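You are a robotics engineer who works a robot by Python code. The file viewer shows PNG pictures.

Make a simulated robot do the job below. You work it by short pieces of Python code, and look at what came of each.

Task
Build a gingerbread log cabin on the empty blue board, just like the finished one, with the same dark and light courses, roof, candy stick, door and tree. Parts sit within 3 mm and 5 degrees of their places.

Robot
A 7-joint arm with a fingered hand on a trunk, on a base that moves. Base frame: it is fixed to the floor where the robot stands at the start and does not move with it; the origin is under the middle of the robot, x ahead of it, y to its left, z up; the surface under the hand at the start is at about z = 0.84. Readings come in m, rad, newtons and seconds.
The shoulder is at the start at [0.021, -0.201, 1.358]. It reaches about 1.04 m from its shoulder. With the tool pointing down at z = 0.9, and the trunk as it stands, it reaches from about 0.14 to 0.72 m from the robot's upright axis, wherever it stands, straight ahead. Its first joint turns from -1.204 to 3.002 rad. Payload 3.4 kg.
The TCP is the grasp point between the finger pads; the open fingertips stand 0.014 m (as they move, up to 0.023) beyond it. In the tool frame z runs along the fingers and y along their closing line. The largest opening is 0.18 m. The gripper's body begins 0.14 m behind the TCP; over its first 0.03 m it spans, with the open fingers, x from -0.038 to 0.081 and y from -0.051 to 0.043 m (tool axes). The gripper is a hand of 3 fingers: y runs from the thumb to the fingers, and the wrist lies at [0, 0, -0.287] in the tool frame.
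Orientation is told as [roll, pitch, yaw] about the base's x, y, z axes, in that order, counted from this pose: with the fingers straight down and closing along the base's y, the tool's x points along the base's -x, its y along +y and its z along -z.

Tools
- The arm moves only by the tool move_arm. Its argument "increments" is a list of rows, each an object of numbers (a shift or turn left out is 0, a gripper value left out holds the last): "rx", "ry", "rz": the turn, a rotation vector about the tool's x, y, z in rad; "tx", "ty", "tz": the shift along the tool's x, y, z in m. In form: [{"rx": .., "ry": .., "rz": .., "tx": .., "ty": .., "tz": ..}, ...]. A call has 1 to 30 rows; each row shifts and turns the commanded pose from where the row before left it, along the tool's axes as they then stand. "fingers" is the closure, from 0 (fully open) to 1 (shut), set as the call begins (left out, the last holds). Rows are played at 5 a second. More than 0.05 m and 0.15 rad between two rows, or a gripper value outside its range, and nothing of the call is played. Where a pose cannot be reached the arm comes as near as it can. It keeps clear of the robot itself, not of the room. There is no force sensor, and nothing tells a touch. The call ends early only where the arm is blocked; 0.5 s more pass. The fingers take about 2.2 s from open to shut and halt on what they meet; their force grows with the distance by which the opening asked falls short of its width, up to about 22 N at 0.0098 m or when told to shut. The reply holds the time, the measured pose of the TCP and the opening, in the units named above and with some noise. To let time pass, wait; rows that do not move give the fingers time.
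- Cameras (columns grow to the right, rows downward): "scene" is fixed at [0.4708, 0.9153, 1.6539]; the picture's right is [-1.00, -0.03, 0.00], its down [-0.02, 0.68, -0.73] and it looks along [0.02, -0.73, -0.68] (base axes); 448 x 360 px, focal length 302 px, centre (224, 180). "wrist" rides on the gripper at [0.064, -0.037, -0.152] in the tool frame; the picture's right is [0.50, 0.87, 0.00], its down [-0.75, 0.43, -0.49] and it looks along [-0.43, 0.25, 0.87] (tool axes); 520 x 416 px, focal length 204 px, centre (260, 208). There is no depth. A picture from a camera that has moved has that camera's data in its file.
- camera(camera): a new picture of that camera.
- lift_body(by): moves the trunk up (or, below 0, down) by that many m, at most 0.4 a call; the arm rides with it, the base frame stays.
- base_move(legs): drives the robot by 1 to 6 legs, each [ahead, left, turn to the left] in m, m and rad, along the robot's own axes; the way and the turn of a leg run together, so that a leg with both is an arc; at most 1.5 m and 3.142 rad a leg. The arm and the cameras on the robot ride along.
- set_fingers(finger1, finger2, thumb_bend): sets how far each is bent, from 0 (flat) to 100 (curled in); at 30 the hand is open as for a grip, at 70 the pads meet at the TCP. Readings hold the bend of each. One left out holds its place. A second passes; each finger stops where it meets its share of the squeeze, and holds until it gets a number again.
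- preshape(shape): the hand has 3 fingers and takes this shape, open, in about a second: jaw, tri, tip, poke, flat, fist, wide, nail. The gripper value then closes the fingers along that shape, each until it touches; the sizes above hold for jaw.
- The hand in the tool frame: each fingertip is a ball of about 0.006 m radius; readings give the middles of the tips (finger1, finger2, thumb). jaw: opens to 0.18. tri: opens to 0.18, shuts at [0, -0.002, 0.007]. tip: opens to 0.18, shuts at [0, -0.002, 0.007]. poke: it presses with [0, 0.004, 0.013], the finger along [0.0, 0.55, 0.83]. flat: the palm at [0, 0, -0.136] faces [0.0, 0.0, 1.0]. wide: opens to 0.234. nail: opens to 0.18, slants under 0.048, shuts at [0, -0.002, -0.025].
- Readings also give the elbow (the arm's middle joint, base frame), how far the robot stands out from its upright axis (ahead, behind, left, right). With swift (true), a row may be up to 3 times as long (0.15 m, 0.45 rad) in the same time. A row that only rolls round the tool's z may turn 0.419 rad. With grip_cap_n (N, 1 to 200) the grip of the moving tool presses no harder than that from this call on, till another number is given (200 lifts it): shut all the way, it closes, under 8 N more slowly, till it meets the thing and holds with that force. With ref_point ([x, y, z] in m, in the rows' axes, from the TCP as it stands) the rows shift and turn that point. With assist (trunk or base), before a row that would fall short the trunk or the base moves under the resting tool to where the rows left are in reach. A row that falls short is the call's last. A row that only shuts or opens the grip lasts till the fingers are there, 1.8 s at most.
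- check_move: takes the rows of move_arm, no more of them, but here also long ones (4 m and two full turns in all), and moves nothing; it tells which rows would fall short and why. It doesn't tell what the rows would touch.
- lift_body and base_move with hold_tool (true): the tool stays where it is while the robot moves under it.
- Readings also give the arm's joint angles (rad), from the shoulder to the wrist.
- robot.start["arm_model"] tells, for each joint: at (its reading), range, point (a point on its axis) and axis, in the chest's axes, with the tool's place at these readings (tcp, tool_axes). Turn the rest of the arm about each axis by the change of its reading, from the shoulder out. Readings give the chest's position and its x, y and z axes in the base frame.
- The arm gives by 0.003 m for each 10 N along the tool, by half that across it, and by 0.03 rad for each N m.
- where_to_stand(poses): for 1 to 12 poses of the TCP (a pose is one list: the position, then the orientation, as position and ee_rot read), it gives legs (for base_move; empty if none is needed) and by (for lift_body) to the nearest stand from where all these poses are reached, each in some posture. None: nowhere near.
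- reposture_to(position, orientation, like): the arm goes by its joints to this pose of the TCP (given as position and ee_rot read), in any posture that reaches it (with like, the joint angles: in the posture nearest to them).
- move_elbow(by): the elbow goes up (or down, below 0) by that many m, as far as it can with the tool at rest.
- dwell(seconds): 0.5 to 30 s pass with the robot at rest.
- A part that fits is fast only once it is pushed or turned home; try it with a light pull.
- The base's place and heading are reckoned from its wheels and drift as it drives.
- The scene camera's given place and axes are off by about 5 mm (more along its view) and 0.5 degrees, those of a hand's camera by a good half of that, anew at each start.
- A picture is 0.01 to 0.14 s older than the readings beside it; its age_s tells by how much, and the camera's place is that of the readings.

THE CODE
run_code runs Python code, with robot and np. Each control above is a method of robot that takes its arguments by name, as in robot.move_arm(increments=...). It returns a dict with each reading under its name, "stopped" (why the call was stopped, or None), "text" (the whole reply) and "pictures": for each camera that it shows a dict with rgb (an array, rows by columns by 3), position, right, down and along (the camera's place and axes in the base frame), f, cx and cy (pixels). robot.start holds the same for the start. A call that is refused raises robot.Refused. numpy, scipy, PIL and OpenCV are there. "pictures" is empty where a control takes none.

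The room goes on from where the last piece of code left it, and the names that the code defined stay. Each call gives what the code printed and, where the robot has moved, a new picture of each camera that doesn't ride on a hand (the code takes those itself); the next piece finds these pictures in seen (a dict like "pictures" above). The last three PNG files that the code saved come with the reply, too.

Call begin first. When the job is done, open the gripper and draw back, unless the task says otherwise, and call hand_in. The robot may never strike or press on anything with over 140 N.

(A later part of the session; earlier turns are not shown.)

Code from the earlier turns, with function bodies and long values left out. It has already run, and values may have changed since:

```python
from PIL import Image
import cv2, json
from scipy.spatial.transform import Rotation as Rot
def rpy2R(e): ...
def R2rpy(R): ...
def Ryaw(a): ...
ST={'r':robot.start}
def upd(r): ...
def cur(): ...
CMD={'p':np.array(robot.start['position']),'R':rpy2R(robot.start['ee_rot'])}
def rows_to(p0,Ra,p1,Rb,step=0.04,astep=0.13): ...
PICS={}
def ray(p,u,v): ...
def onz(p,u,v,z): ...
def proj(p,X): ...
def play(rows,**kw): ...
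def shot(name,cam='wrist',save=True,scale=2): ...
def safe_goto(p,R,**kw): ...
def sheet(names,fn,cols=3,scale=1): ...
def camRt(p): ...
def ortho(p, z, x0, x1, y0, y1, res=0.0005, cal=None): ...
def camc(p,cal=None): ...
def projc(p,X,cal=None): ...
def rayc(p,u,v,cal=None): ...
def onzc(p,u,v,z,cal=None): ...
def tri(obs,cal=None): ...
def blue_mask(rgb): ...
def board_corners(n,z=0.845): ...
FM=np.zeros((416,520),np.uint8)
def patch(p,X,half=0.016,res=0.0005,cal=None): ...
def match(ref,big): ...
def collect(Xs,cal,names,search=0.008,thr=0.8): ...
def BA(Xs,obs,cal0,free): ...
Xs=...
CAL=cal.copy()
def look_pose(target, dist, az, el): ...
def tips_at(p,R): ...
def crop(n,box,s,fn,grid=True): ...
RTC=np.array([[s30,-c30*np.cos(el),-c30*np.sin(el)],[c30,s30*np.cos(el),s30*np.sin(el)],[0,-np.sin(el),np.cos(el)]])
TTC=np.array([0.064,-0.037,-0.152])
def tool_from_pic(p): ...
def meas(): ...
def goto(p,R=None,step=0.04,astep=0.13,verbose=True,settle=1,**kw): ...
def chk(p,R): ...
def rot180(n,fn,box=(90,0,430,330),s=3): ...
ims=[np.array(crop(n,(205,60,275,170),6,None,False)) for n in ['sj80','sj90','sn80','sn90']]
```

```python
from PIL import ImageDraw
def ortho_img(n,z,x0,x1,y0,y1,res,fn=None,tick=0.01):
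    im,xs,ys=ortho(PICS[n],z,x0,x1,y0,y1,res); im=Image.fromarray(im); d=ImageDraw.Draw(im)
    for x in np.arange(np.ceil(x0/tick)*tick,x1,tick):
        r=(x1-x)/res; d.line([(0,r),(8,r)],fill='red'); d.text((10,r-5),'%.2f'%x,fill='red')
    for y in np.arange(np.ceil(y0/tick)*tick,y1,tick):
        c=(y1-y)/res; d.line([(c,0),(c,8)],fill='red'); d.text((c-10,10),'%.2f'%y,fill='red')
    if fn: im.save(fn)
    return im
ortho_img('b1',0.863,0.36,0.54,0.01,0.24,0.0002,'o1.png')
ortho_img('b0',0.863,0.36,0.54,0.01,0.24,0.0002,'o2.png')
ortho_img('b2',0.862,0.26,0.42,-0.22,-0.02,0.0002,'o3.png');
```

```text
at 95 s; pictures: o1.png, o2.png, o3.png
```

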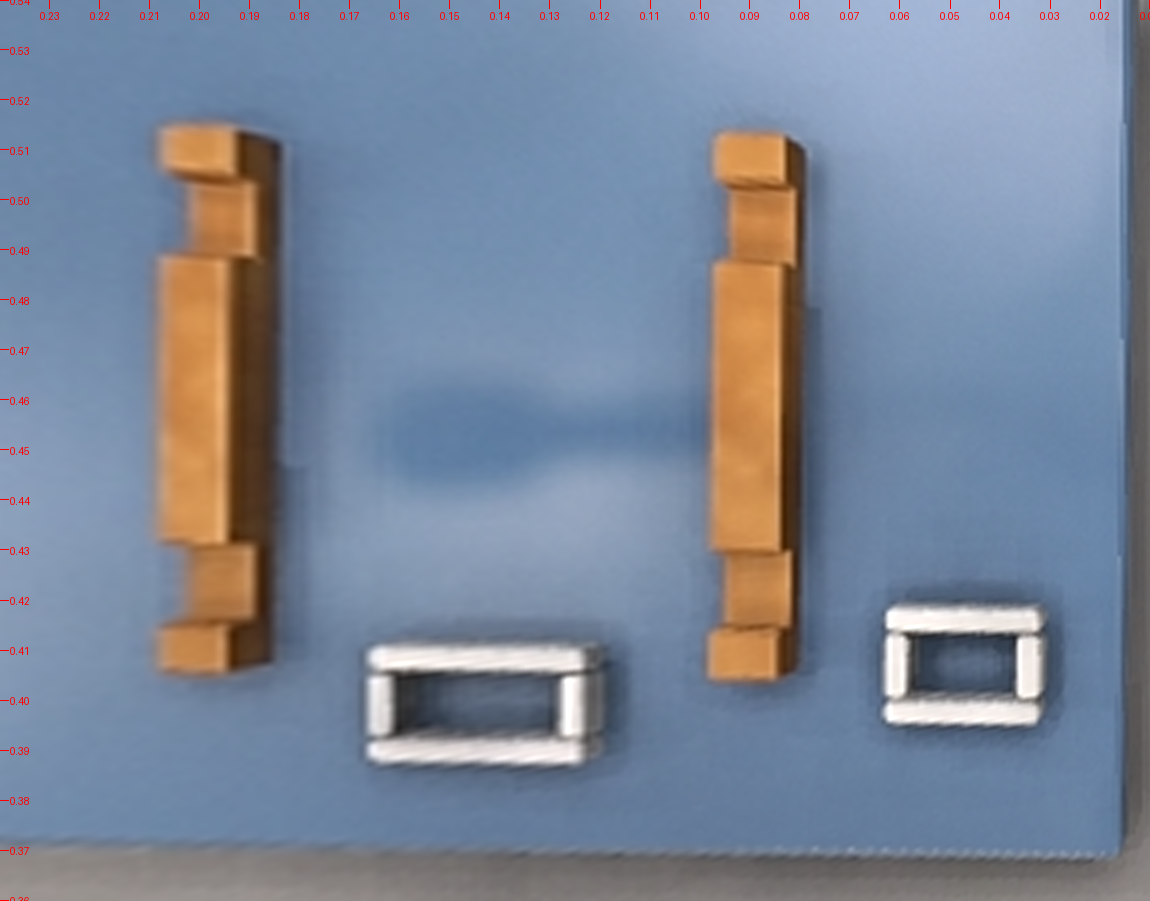

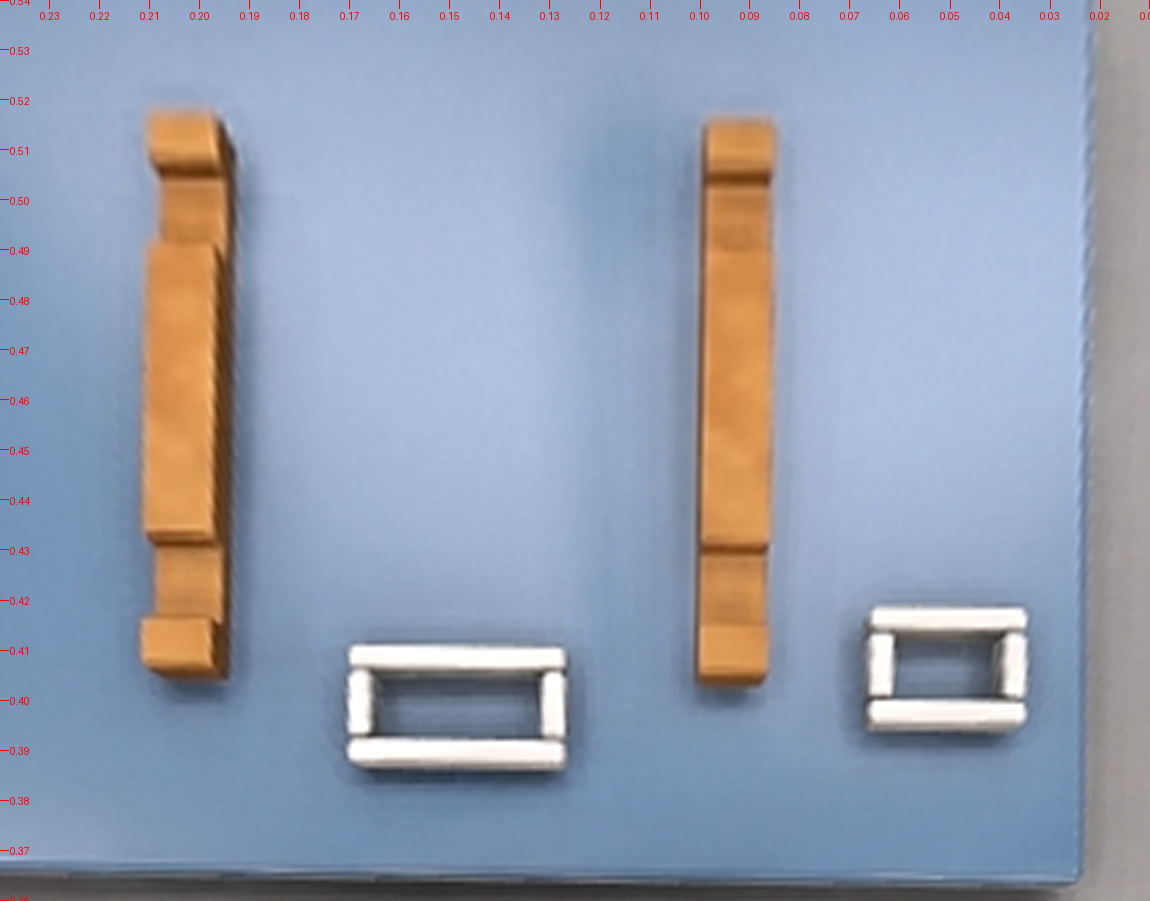

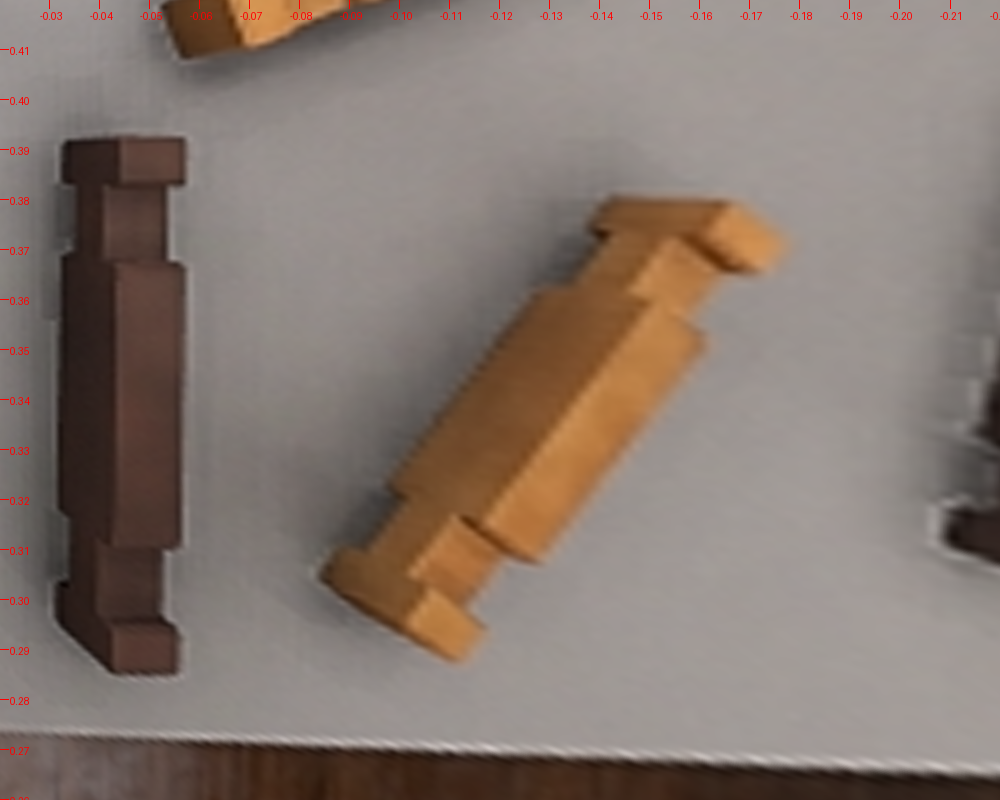

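```python
from scipy.ndimage import map_coordinates, gaussian_filter
def earclip(P):
    P=np.array(P); idx=list(range(len(P)))
    ar=np.sum(P[:,0]*np.roll(P[:,1],-1)-P[:,1]*np.roll(P[:,0],-1))
    if ar<0: idx=idx[::-1]
    cr=lambda a,b,c:(b[0]-a[0])*(c[1]-a[1])-(b[1]-a[1])*(c[0]-a[0])
    T=[]
    while len(idx)>3:
        for k in range(len(idx)):
            a,b,c=idx[k-1],idx[k],idx[(k+1)%len(idx)]
            if cr(P[a],P[b],P[c])<=1e-14: continue
            if any(cr(P[a],P[b],P[j])>=-1e-14 and cr(P[b],P[c],P[j])>=-1e-14 and cr(P[c],P[a],P[j])>=-1e-14 for j in idx if j not in(a,b,c)): continue
            T.append((a,b,c)); idx.pop(k); break
        else: idx.pop(0)
    T.append(tuple(idx)); return T
_TOP={}
class M:
    def __init__(s,V,E,T): s.V=np.array(V,float); s.E=np.array(E,int).reshape(-1,2); s.T=np.array(T,int).reshape(-1,3)
    def tf(s,R,t): return M(s.V@R.T+t,s.E,s.T)
    def __add__(s,o): return M(np.vstack([s.V,o.V]),np.vstack([s.E,o.E+len(s.V)]),np.vstack([s.T,o.T+len(s.V)]))
    def occ(s): return M(s.V,[],s.T)
def prism(prof,w,key,skip=()):
    prof=np.array(prof,float); n=len(prof)
    V=np.vstack([np.c_[prof[:,0],np.full(n,-w/2),prof[:,1]],np.c_[prof[:,0],np.full(n,w/2),prof[:,1]]])
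    if key not in _TOP:
        E=[];T=[]
        for i in range(n):
            j=(i+1)%n; E+=[(i,j),(n+i,n+j)]
            if i not in skip: E.append((i,n+i))
            T+=[(i,j,n+j),(i,n+j,n+i)]
        for a,b,c in earclip(prof): T+=[(a,b,c),(n+a,n+b,n+c)]
        _TOP[key]=(E,T)
    return M(V,*_TOP[key])
def box(sx,sy,z0,z1): return prism([(-sx/2,z0),(sx/2,z0),(sx/2,z1),(-sx/2,z1)],sy,'box')
def Rz(a): return Rot.from_rotvec([0,0,a]).as_matrix()
def logm(L,c,nw,w,h,d):  # origin at its middle
    top=[(L/2,h/2),(c+nw/2,h/2),(c+nw/2,h/2-d),(c-nw/2,h/2-d),(c-nw/2,h/2)]
    top=top+[(-x,z) for x,z in top[::-1]]
    return prism(top+[(x,-z) for x,z in top[::-1]],w,'log')
def halfm(L,c,nw,w,h,d): # origin at its underside
    top=[(L/2,h),(c+nw/2,h),(c+nw/2,h-d),(c-nw/2,h-d),(c-nw/2,h)]
    top=top+[(-x,z) for x,z in top[::-1]]
    return prism(top+[(-L/2,0),(L/2,0)],w,'half')
def visible(P,C,m,eps=0.0006):
    A=m.V[m.T[:,0]];e1=m.V[m.T[:,1]]-A;e2=m.V[m.T[:,2]]-A
    s=C-A; q=np.cross(s,e1); nn=np.cross(e2,e1); uu=np.cross(e2,s); tt=(e2*q).sum(1)
    D=P-C; L=np.linalg.norm(D,axis=1,keepdims=True); D=D/L
    a=D@nn.T; a=np.where(abs(a)<1e-14,1e-14,a)
    u=(D@uu.T)/a; v=(D@q.T)/a; t=tt[None]/a
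    hit=(u>=0)&(v>=0)&(u+v<=1)&(t>0)&(t<L-eps)
    return ~hit.any(1)
def samples(m,sp):
    ei=[];ts=[]
    Ls=np.linalg.norm(m.V[m.E[:,0]]-m.V[m.E[:,1]],axis=1)
    for k,L in enumerate(Ls):
        if L<0.003: continue
        s_=max(sp,L/40); n=max(1,int((L-0.002)/s_)); t=0.5+(np.arange(n)-(n-1)/2)*s_/L
        ei+=[k]*n; ts+=list(t)
    return np.array(ei),np.array(ts)
def spts(m,ei,ts): return m.V[m.E[ei,0]]*(1-ts[:,None])+m.V[m.E[ei,1]]*ts[:,None]
def pj(p,X,dx=None,cal=None):
    cal=CAL if cal is None else cal
    R,t=camc(p,cal)
    if dx is not None:
        t=t+dx[:3]; R=Rot.from_rotvec(dx[3:6]).as_matrix()@R
    Y=(X-t)@R; return Y[:,:2]/np.maximum(Y[:,2:3],1e-3)*p['f']+np.array([p['cx']-0.5,p['cy']-0.5])
def handmask(p):
    if 'hm' not in p:
        f=p['rgb'].astype(float)
        teal=((f[...,1]-f[...,0]>22)&(abs(f[...,1]-f[...,2])<0.22*f[...,1])&(f[...,2]-f[...,1]<0.5*(f[...,1]-f[...,0]))&(f[...,1]-f[...,2]<0.5*(f[...,1]-f[...,0]))).astype(np.uint8)
        teal=cv2.morphologyEx(teal,cv2.MORPH_OPEN,np.ones((2,2),np.uint8))
        m=cv2.dilate(teal,np.ones((5,5),np.uint8))
        if p['f']<250:
            b=np.mean(p['read']['bend'])
            if b<5: m|=FM
            elif b>55: m|=JM
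        p['hm']=m>0
    return p['hm']
JM=np.zeros((416,520),np.uint8)
cv2.fillPoly(JM,[np.array([(112,172),(172,172),(172,416),(65,416)]),np.array([(355,175),(412,175),(470,416),(368,416)]),np.array([(249,225),(276,225),(288,416),(244,416)]),np.array([(305,163),(330,160),(400,178),(370,215),(315,187)]),np.array([(150,176),(230,168),(232,194),(160,212)])],1)
def find_edges(p,m,dx=None,rad=3.0,cal=None,sp=0.0015,gmin=5):
    ei,ts=samples(m,sp); P=spts(m,ei,ts); C=camc(p,cal)[1]+(0 if dx is None else dx[:3])
    uv=pj(p,P,dx,cal); H,W=p['rgb'].shape[:2]
    ok=(uv[:,0]>4)&(uv[:,0]<W-5)&(uv[:,1]>4)&(uv[:,1]<H-5)
    ok[ok]=~handmask(p)[uv[ok,1].round().astype(int),uv[ok,0].round().astype(int)]
    ok[ok]=visible(P[ok],C,m)
    ei,ts,P,uv=ei[ok],ts[ok],P[ok],uv[ok]
    if len(ei)==0: return None
    d=m.V[m.E[ei,1]]-m.V[m.E[ei,0]]; d/=np.linalg.norm(d,axis=1,keepdims=True)
    tg=pj(p,P+d*1e-3,dx,cal)-uv; tl=np.linalg.norm(tg,axis=1); tg/=tl[:,None]+1e-9; nr=np.c_[-tg[:,1],tg[:,0]]
    if 'g' not in p: p['g']=gaussian_filter(p['rgb'].astype(np.float32),(0.5,0.5,0))
    s=np.arange(-rad-1,rad+1.01,0.25); prof=0
    for o in(-0.7,0,0.7):
        Q=(uv[:,None]+s[None,:,None]*nr[:,None]+o*tg[:,None]).astype(np.float32)
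        prof=prof+cv2.remap(p['g'],Q[...,0],Q[...,1],cv2.INTER_CUBIC)/3
    g=np.linalg.norm(prof[:,4:]-prof[:,:-4],axis=2); s2=s[2:-2]
    pk=(g[:,1:-1]>=g[:,:-2])&(g[:,1:-1]>g[:,2:]); sc=np.where(pk,np.sqrt(g[:,1:-1])*np.exp(-0.5*(s2[1:-1]/(0.7*rad))**2),0)
    j=sc.argmax(1)+1; I=np.arange(len(j)); a,b,c=g[I,j-1],g[I,j],g[I,j+1]
    off=s2[j]+0.25*0.5*(a-c)/np.minimum(a-2*b+c,-1e-6)
    ok=(sc.max(1)>0)&(b>gmin)&(tl>0.15)
    return dict(ei=ei[ok],ts=ts[ok],nr=nr[ok],tgt=(uv+off[:,None]*nr)[ok],w=np.sqrt(np.minimum(b[ok],30)/30),n=len(ei))
def efit(build,x0,sig,views,rads=(4,3,2,1.5,1.5),dsig=None,dx0=None,fitcal=False,sp=0.0015):
    # build(x,view)->model ; sig: prior sd ; dsig: (pos,rot) prior sd of each picture's pose
    x0=np.array(x0,float); sig=np.array(sig,float); nx=len(x0); nv=len(views)
    z=np.zeros(nx+(6*nv if dsig else 0)+(6 if fitcal else 0))
    ds=np.array([dsig[0]]*3+[dsig[1]]*3) if dsig else None
    def un(z):
        x=x0+z[:nx]*sig
        dx=[(z[nx+6*i:nx+6*i+6]*ds if dsig else np.zeros(6))+(dx0[i] if dx0 is not None else 0) for i in range(nv)]
        cal=CAL.copy()
        if fitcal: cal[:6]+=z[-6:]*np.array([.003]*3+[.006]*3)
        return x,dx,cal
    for rad in rads:
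        x,dx,cal=un(z); F=[find_edges(PICS[v],build(x,v),dx[i],rad,cal,sp) for i,v in enumerate(views)]
        def res(z):
            x,dx,cal=un(z); out=[]
            for i,v in enumerate(views):
                f=F[i]
                if f is None: continue
                out.append(((pj(PICS[v],spts(build(x,v),f['ei'],f['ts']),dx[i],cal)-f['tgt'])*f['nr']).sum(1)*f['w'])
            return np.concatenate(out)
        fs=max(0.3,rad/6)
        for it in range(4):
            r=res(z); J=np.stack([(res(z+1e-3*e)-r)/1e-3 for e in np.eye(len(z))],1) if it in(0,2) else J
            w=1/(1+(r/fs)**2)/0.8**2
            H=J.T@(J*w[:,None])+np.eye(len(z)); z=z-np.linalg.solve(H,J.T@(w*r)+z)
    r=res(z); x,dx,cal=un(z)
    return dict(x=x,dx=dx,cal=cal,sd=np.sqrt(np.diag(np.linalg.inv(H)))[:nx]*sig,med=float(np.median(abs(r))),inl=float(np.mean(abs(r)<0.6)),n=len(r))
def overlay(n,m,dx=None,s=5,pad=12,fn=None,cal=None,boxx=None):
    p=PICS[n]; ei,ts=samples(m,0.0012); P=spts(m,ei,ts)
    ei=np.repeat(np.arange(len(m.E)),1)
    Ls=np.linalg.norm(m.V[m.E[:,0]]-m.V[m.E[:,1]],axis=1); ei=np.concatenate([[k]*(int(L/0.0012)+2) for k,L in enumerate(Ls)]); ts=np.concatenate([np.linspace(0,1,int(L/0.0012)+2) for L in Ls]); P=spts(m,ei,ts)
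    P=P[visible(P,camc(p,cal)[1]+(0 if dx is None else dx[:3]),m)]; uv=pj(p,P,dx,cal); H,W=p['rgb'].shape[:2]
    b=boxx or (int(max(0,uv[:,0].min()-pad)),int(max(0,uv[:,1].min()-pad)),int(min(W,uv[:,0].max()+pad)),int(min(H,uv[:,1].max()+pad)))
    im=crop(n,b,s,None,False); d=ImageDraw.Draw(im)
    for u,v in uv:
        x,y=(u-b[0]+.5)*s,(v-b[1]+.5)*s; d.ellipse([x-.8,y-.8,x+.8,y+.8],fill=(0,255,0))
    if fn: im.save(fn)
    return im
def hcat(ims,fn):
    W=sum(i.width for i in ims);H=max(i.height for i in ims); o=Image.new('RGB',(W,H)); x=0
    for i in ims: o.paste(i,(x,0)); x+=i.width
    if fn: o.save(fn)
    return o
# board: origin at the cabin's middle on the board's top
def boardm(g,parts='bhs'):
    L,c,nw,w,h,d,cy,bx,by,bsx,bsy,dxx,dy,dl,dw,tx,ty,tl,tw,sh=g
    m=box(bsx,bsy,-0.009,0); m=M(m.V,[e for e in m.E if m.V[e[0],2]==0 and m.V[e[1],2]==0],m.T).tf(np.eye(3),[bx,by,0])
    for s_ in(-1,1):
        hm=halfm(L,c,nw,w,h,d).tf(np.eye(3),[0,s_*cy,0]); m=m+(hm if 'h' in parts else hm.occ())
    for (x,y,l,ww) in((dxx,dy,dl,dw),(tx,ty,tl,tw)):
        b=box(ww,l,0,sh); b=M(b.V,[e for e in b.E if b.V[e[0],2]>0 and b.V[e[1],2]>0],b.T).tf(np.eye(3),[x,y,0]); m=m+(b if 's' in parts else b.occ())
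    return m
g0=[0.110,0.037,0.016,0.014,0.009,0.0045,0.055,0.0,0.0,0.188,0.258,-0.061,0.0,0.043,0.024,-0.053,-0.097,0.031,0.024,0.008]
def bb(x,v):
    return boardm(x[4:]).tf(Rz(x[3]),x[:3])
x0=[0.4595,0.148,0.8555,-0.017]+g0
hcat([overlay(v,bb(np.array(x0),v),s=3) for v in['b0','b1']],'o.png');
```

```text
at 95 s; pictures: o.png
```

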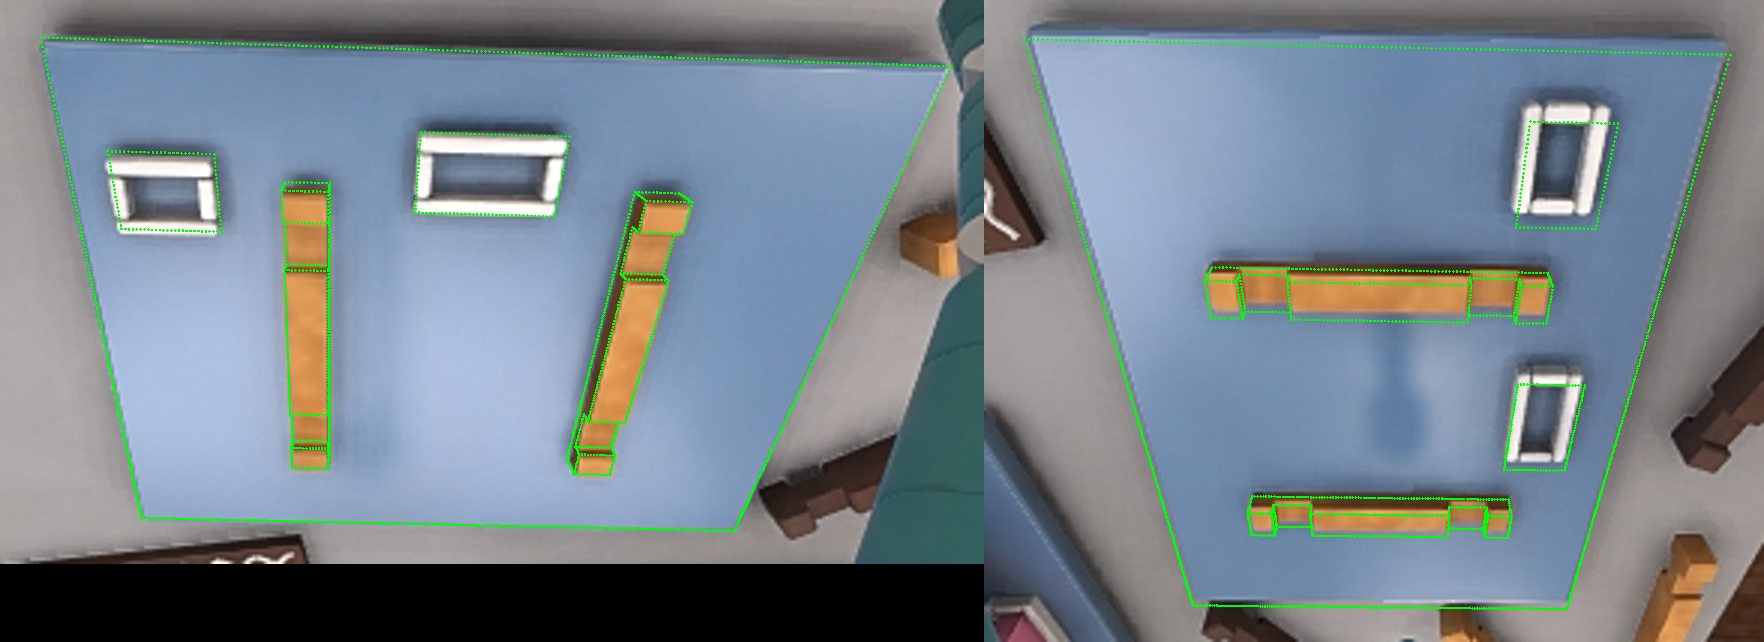

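```python
def shot(name,cam='wrist',save=False,scale=2):
    r=robot.camera(camera=cam); p=dict(r['pictures'][cam])
    p['read']={k:v for k,v in ST['r'].items() if k!='pictures'}; p['cmd']=(CMD['p'].copy(),CMD['R'].copy())
    PICS[name]=p
    if save:
        im=Image.fromarray(p['rgb']); im.resize((im.width*scale,im.height*scale),Image.BICUBIC).save(name+'.png')
    return p
r=upd(robot.preshape(shape='jaw'))
r=upd(robot.set_fingers(finger1=20,finger2=20,thumb_bend=20)); print(r['fingertips'])
r=upd(robot.set_fingers(finger1=0,finger2=0,thumb_bend=0))
dn=[]
for i,(yw,z,tilt) in enumerate([(-2.1,0.93,0),(-1.57,0.92,0),(-0.8,0.95,0.25),(0,0.92,0),(0.8,0.94,-0.1),(1.57,0.92,0),(2.3,0.95,0.2),(1.57,1.0,0),(0,1.0,0),(-1.57,1.0,0)]):
    R=Ryaw(yw)@Rot.from_rotvec(RTC[:,0]*tilt).as_matrix()
    p=np.array([0.445,0.14,z])
    assert tips_at(p,R)[:,2].min()>0.905
    if i==0: safe_goto([0.445,0.14,1.05],R,verbose=False)
    r=safe_goto(p,R,settle=3,verbose=False)
    if r is None: continue
    shot('d%d'%i); dn.append('d%d'%i); print(i,r['joint angles'])
sheet(dn,'sheet.png',4,0.8)
```

```text
[[0.0958, 0.0556, 0.0011], [-0.0964, 0.0548, 0.0019], [0.0001, -0.1112, 0.0022]]
0 [1.292, 0.138, -1.665, 1.813, 1.267, -1.517, 2.229]
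1 [1.323, 0.133, -1.717, 1.803, 1.286, -1.461, 1.709]
2 [1.349, 0.148, -1.611, 1.658, 1.587, -1.466, 0.737]
3 [1.375, 0.126, -1.777, 1.81, 1.316, -1.403, 0.159]
4 [1.442, 0.194, -1.805, 1.908, 1.314, -1.29, -0.607]
5 [1.484, 0.101, -1.878, 1.813, 1.401, -1.299, -1.386]
6 [1.609, 0.037, -1.967, 1.934, 1.3, -1.323, -1.911]
7 [1.58, 0.12, -1.784, 1.868, 1.511, -1.374, -1.384]
8 [1.538, 0.133, -1.745, 1.873, 1.48, -1.414, 0.178]
9 [1.489, 0.138, -1.709, 1.868, 1.447, -1.456, 1.74]
at 122 s; pictures: scene, sheet.png
```

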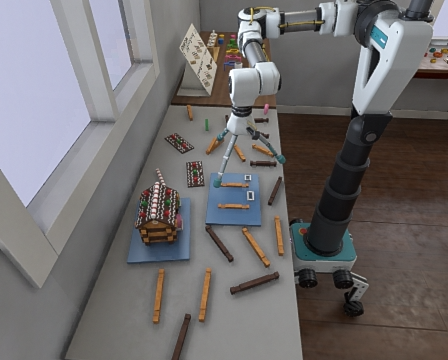

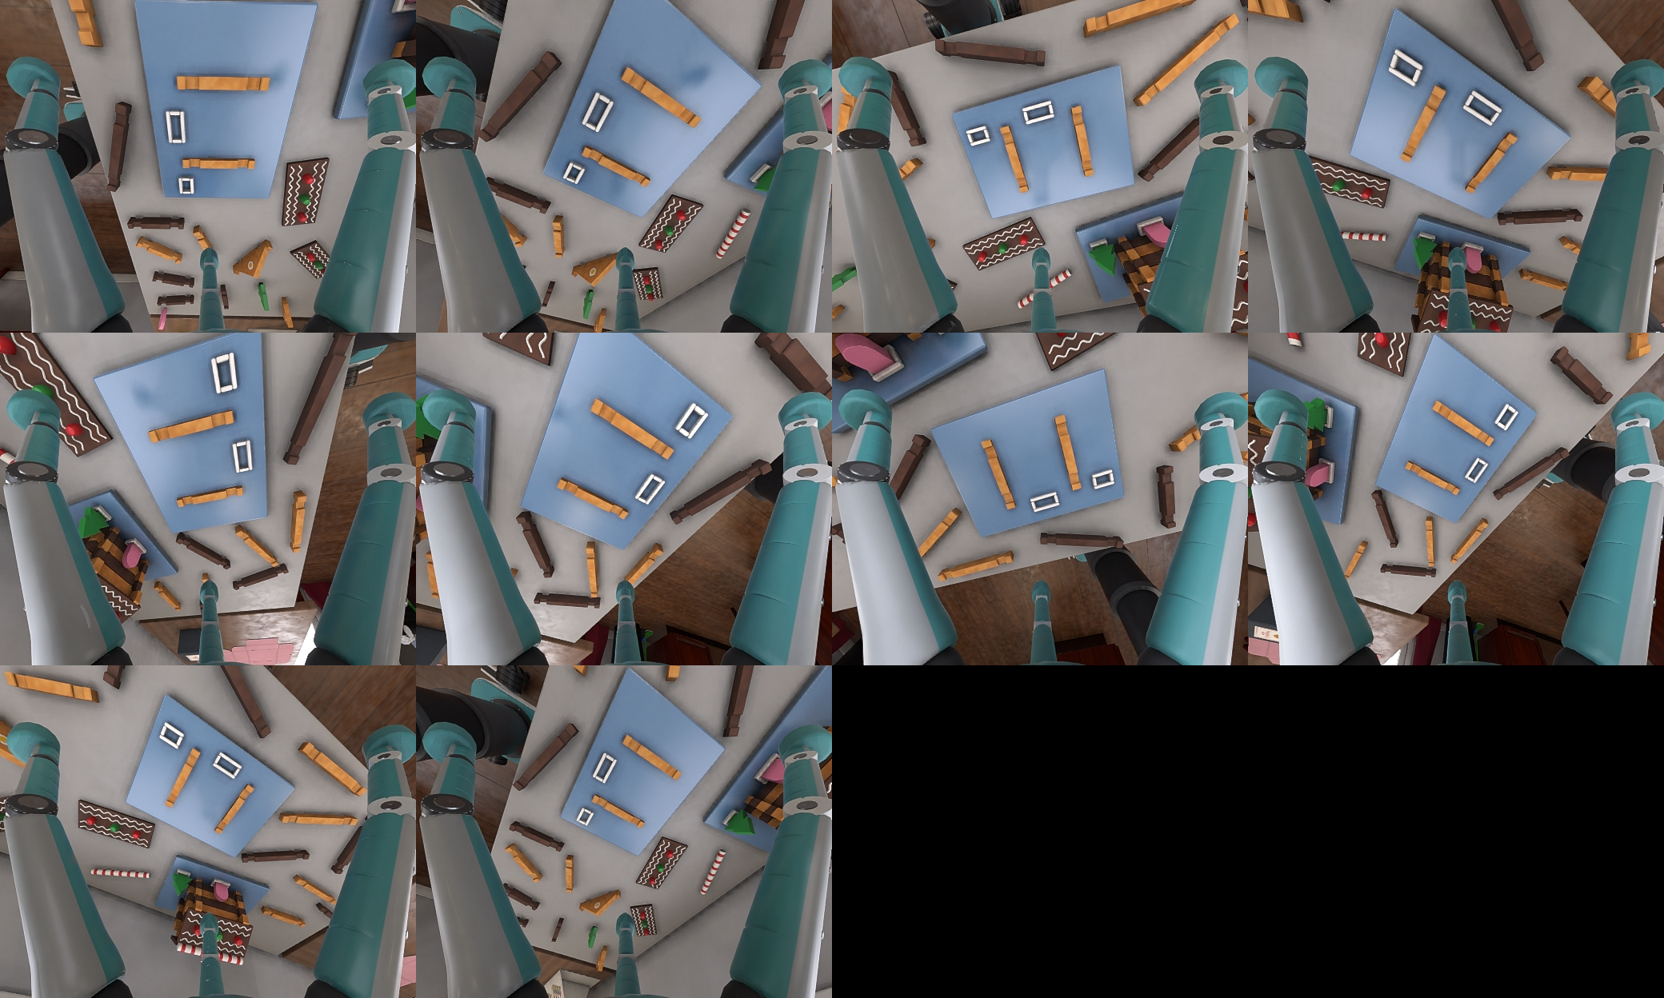

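```python
import time
def boardm(g,parts='bhs'):
    L,c,nw,w,h,d,cy,bx,by,bsx,bsy,dxx,dy,dl,dw,tx,ty,tl,tw,sh,bt=g
    m=box(bsx,bsy,-bt,0).tf(np.eye(3),[bx,by,0])
    for s_ in(-1,1):
        hm=halfm(L,c,nw,w,h,d).tf(np.eye(3),[0,s_*cy,0]); m=m+(hm if 'h' in parts else hm.occ())
    for (x,y,l,ww) in((dxx,dy,dl,dw),(tx,ty,tl,tw)):
        b=box(ww,l,0,sh).tf(np.eye(3),[x,y,0]); m=m+(b if 's' in parts else b.occ())
    return m
_c={}
def bb(x,v):
    k=x.tobytes()
    if _c.get('k')!=k: _c['k']=k; _c['m']=boardm(x[4:]).tf(Rz(x[3]),x[:3])
    return _c['m']
g0=[0.110,0.037,0.016,0.014,0.009,0.0045,0.055,0.0,0.0,0.188,0.258,-0.061,0.0,0.043,0.024,-0.052,-0.097,0.031,0.024,0.008,0.009]
x0=np.array([0.4595,0.146,0.855,-0.017]+g0)
t=time.time()
vs=dn+['b0','b1']
F=efit(bb,x0,[.005,.005,.005,.03]+[0.002]*21,vs,rads=(5,3,2,1.5,1.5),dsig=(0.001,0.002),fitcal=True)
print(time.time()-t,F['med'],F['inl'],F['n']); print(F['x']); print(F['sd']); print(F['cal'],CAL)
for v,dx in zip(vs,F['dx']): print(v,(dx*1000).round(2))
hcat([overlay(v,bb(F['x'],v),F['dx'][vs.index(v)],s=3,cal=F['cal']) for v in['d3','b1']],'o.png');
```

```text
6.083172798156738 0.13602229189833842 0.9107142857142857 10192
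[ 0.4601  0.1463  0.8541 -0.0112  0.1098  0.037   0.0172  0.0138  0.0087  0.0046  0.0553 -0.0009  0.0003  0.1875  0.2574 -0.0613  0.0001  0.043   0.0234
 -0.0523 -0.0986  0.031   0.0233  0.0066  0.0112]
[0.0003 0.0003 0.0021 0.0047 0.0005 0.0002 0.0001 0.0001 0.0001 0.0001 0.0002 0.0001 0.0001 0.0008 0.0011 0.0003 0.0001 0.0002 0.0001 0.0002 0.0004 0.0002
 0.0001 0.0002 0.001 ]
[-0.0037  0.0004  0.0002  0.0011  0.0057 -0.0061  0.      0.      0.      0.    ] [-0.0033  0.0012  0.0004  0.0018  0.0055 -0.0066  0.      0.      0.      0.    ]
d0 [-0.37 -0.41  0.09  1.54  0.06 -0.05]
d1 [ 0.05  0.31  0.15  0.45 -1.35 -1.  ]
d2 [ 0.    0.38  0.19 -0.39 -1.2   0.07]
d3 [-0.33 -0.08 -0.25 -1.06 -0.27  0.57]
d4 [-0.81 -0.64  1.16 -0.64  0.17 -0.85]
d5 [ 0.15  0.23 -0.31  0.38  0.15  0.13]
d6 [ 0.54  0.94  0.02 -0.34 -0.55 -0.94]
d7 [-0.7  -0.41 -1.18 -0.85  0.93  0.6 ]
d8 [ 0.15 -0.03  0.51 -0.13 -0.81  0.39]
d9 [ 1.18  0.29  0.22 -0.99 -2.05 -0.29]
b0 [-0.15 -1.29 -1.22 -1.87 -0.08  0.35]
b1 [ 0.26  0.69  0.67 -1.07 -0.57  0.89]
at 122 s; pictures: o.png
```

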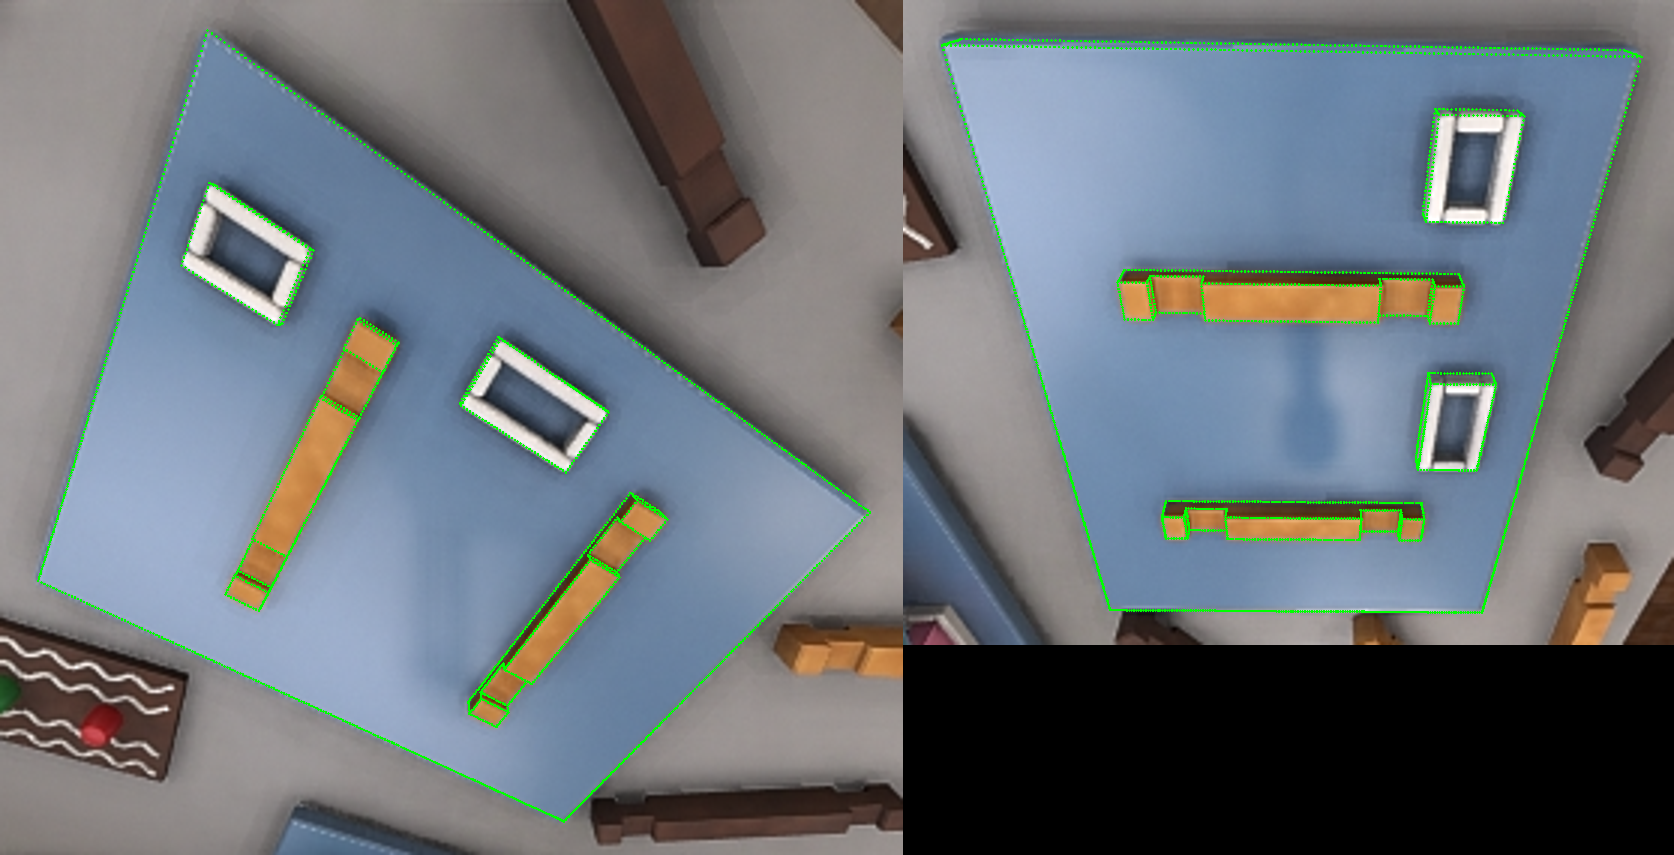

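```python
CAL=F['cal'].copy(); G=F['x'][4:].copy(); BP=F['x'][:4].copy()
def mount():
    return RTC@Rot.from_rotvec(CAL[3:6]).as_matrix(), TTC+RTC@CAL[:3]
def tool_true(p,dx=None):
    R,t=camc(p)
    if dx is not None: t=t+dx[:3]; R=Rot.from_rotvec(dx[3:6]).as_matrix()@R
    Rm,tm=mount(); Rt=R@Rm.T; return t-Rt@tm,Rt
E=[]
for v,dx in zip(vs,F['dx']):
    p=PICS[v]
    if 'cmd' not in p: continue
    pt,Rt=tool_true(p,dx); pg,Rg=tool_from_pic(p)
    e=np.r_[pt-p['cmd'][0],Rot.from_matrix(Rt@p['cmd'][1].T).as_rotvec(),pt-pg,Rot.from_matrix(Rt@Rg.T).as_rotvec(),pt-p['read']['position']]*1000; E.append(e)
    print(v,e.round(1))
print(np.mean(E,0).round(2)); print(np.std(E,0).round(2))
# loose short dark log near (0.338,-0.05), long dark near (0.30,0.11)
def lb(x,v): return logm(*x[4:]).tf(Rz(x[3]),x[:3])
ortho_img('c3',0.862,0.25,0.6,-0.25,0.5,0.0005,'o.png',tick=0.05);
```

```text
d0 [ 0.6 -2.2 -0.7 -0.6  3.3 -0.2 -0.4 -0.2 -0.   1.5  0.1 -0.1  0.8 -1.  -0.5]
d1 [ 0.8 -1.3 -0.8  0.   2.1 -4.5  0.2  0.3  0.2  0.5 -1.3 -1.   1.4 -0.  -0.1]
d2 [ 0.9 -0.8 -0.  -3.1  2.  -4.7  0.2  0.3  0.2 -0.4 -1.2  0.1  1.5  0.2 -0.8]
d3 [ 0.1 -0.6 -0.5 -4.1 -3.9 -3.2 -0.3 -0.2 -0.3 -1.1 -0.3  0.6  2.  -0.5  0.1]
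d4 [ 0.  -0.4 -0.5 -6.3  0.6 -2.8 -0.8 -0.7  1.1 -0.6  0.2 -0.9  0.5  1.2 -0.8]
d5 [-1.  -1.9 -0.4 -6.8  1.7 -3.8  0.1  0.3 -0.3  0.4  0.1  0.1  1.1  0.1  0.4]
d6 [-0.7 -0.9 -0.5 -6.1  4.8  2.9  0.6  0.9 -0.  -0.3 -0.6 -0.9  0.3  0.7 -0.5]
d7 [-0.4 -0.6 -0.5 -5.2  0.1 -2.8 -0.9 -0.6 -1.2 -0.8  0.9  0.6  0.2  0.5  0.3]
d8 [-0.7 -0.6  0.7 -2.  -1.2  1.9  0.3 -0.   0.6 -0.1 -0.8  0.4  0.9 -0.3 -0.2]
d9 [ 0.3 -1.1  0.7 -1.1  1.9  1.6  1.5  0.1  0.4 -1.  -2.  -0.3  1.3 -0.3  0.1]
[-0.02 -1.05 -0.24 -3.55  1.13 -1.57  0.06  0.03  0.06 -0.2  -0.49 -0.14  0.99  0.05 -0.19]
[0.64 0.58 0.52 2.42 2.31 2.7  0.66 0.46 0.57 0.76 0.84 0.58 0.54 0.61 0.41]
at 122 s; pictures: o.png
```

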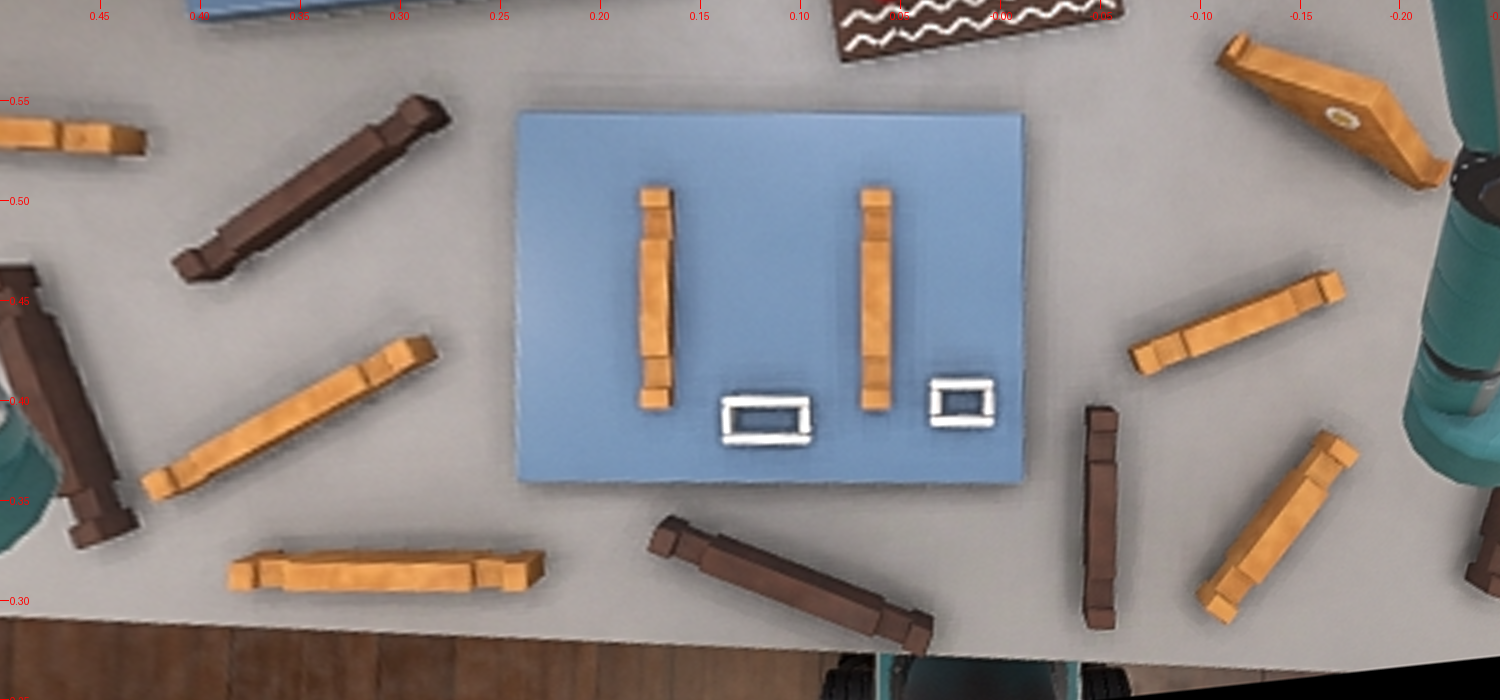

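```python
DX={v:dx for v,dx in zip(vs,F['dx'])}
v1=['d0','d1','d2','d3','d4','d5','d6','d7','d8','d9']
F1=efit(lb,[0.307,0.106,0.853,1.24,0.146,0.055,0.0165,0.014,0.018,0.0045],[.005,.005,.005,.05]+[0.002]*6,v1,dx0=[DX[v] for v in v1],dsig=(0.0002,0.0005))
print(F1['x'],F1['med'],F1['inl'])
v2=['b2','d0','d1','d2','d6','d7','d8','d9']
F2=efit(lb,[0.341,-0.05,0.853,0,0.11,0.037,0.0165,0.014,0.018,0.0045],[.005,.005,.005,.05]+[0.002]*6,v2,dx0=[DX.get(v,np.zeros(6)) for v in v2],dsig=(0.0005,0.001))
print(F2['x'],F2['med'],F2['inl'])
v3=['b2','d0','d2','d9','c3']
F3=efit(lb,[0.337,-0.139,0.853,-0.667,0.11,0.037,0.0165,0.014,0.018,0.0045],[.005,.005,.005,.05]+[0.002]*6,v3,dx0=[DX.get(v,np.zeros(6)) for v in v3],dsig=(0.0005,0.001))
print(F3['x'],F3['med'],F3['inl'])
hcat([overlay('d4',lb(F1['x'],0),F1['dx'][4]),overlay('b2',lb(F2['x'],0),F2['dx'][0]),overlay('b2',lb(F3['x'],0),F3['dx'][0])],'o.png');
crop('b2',(145,165,275,225),12,'k.png');
```

```text
[0.3031 0.1061 0.8496 1.2026 0.1499 0.0554 0.0166 0.0138 0.0179 0.0047] 0.09002189446299651 0.9574150168098617
[ 0.3389 -0.052   0.8497 -0.0148  0.1096  0.0374  0.0162  0.0137  0.0181  0.0046] 0.10157134381360068 0.9563132658497603
[ 0.3332 -0.1425  0.8498 -0.6593  0.1096  0.0373  0.0166  0.0138  0.0185  0.0049] 0.11366932515285555 0.9609838846480068
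at 122 s; pictures: o.png, k.png
```

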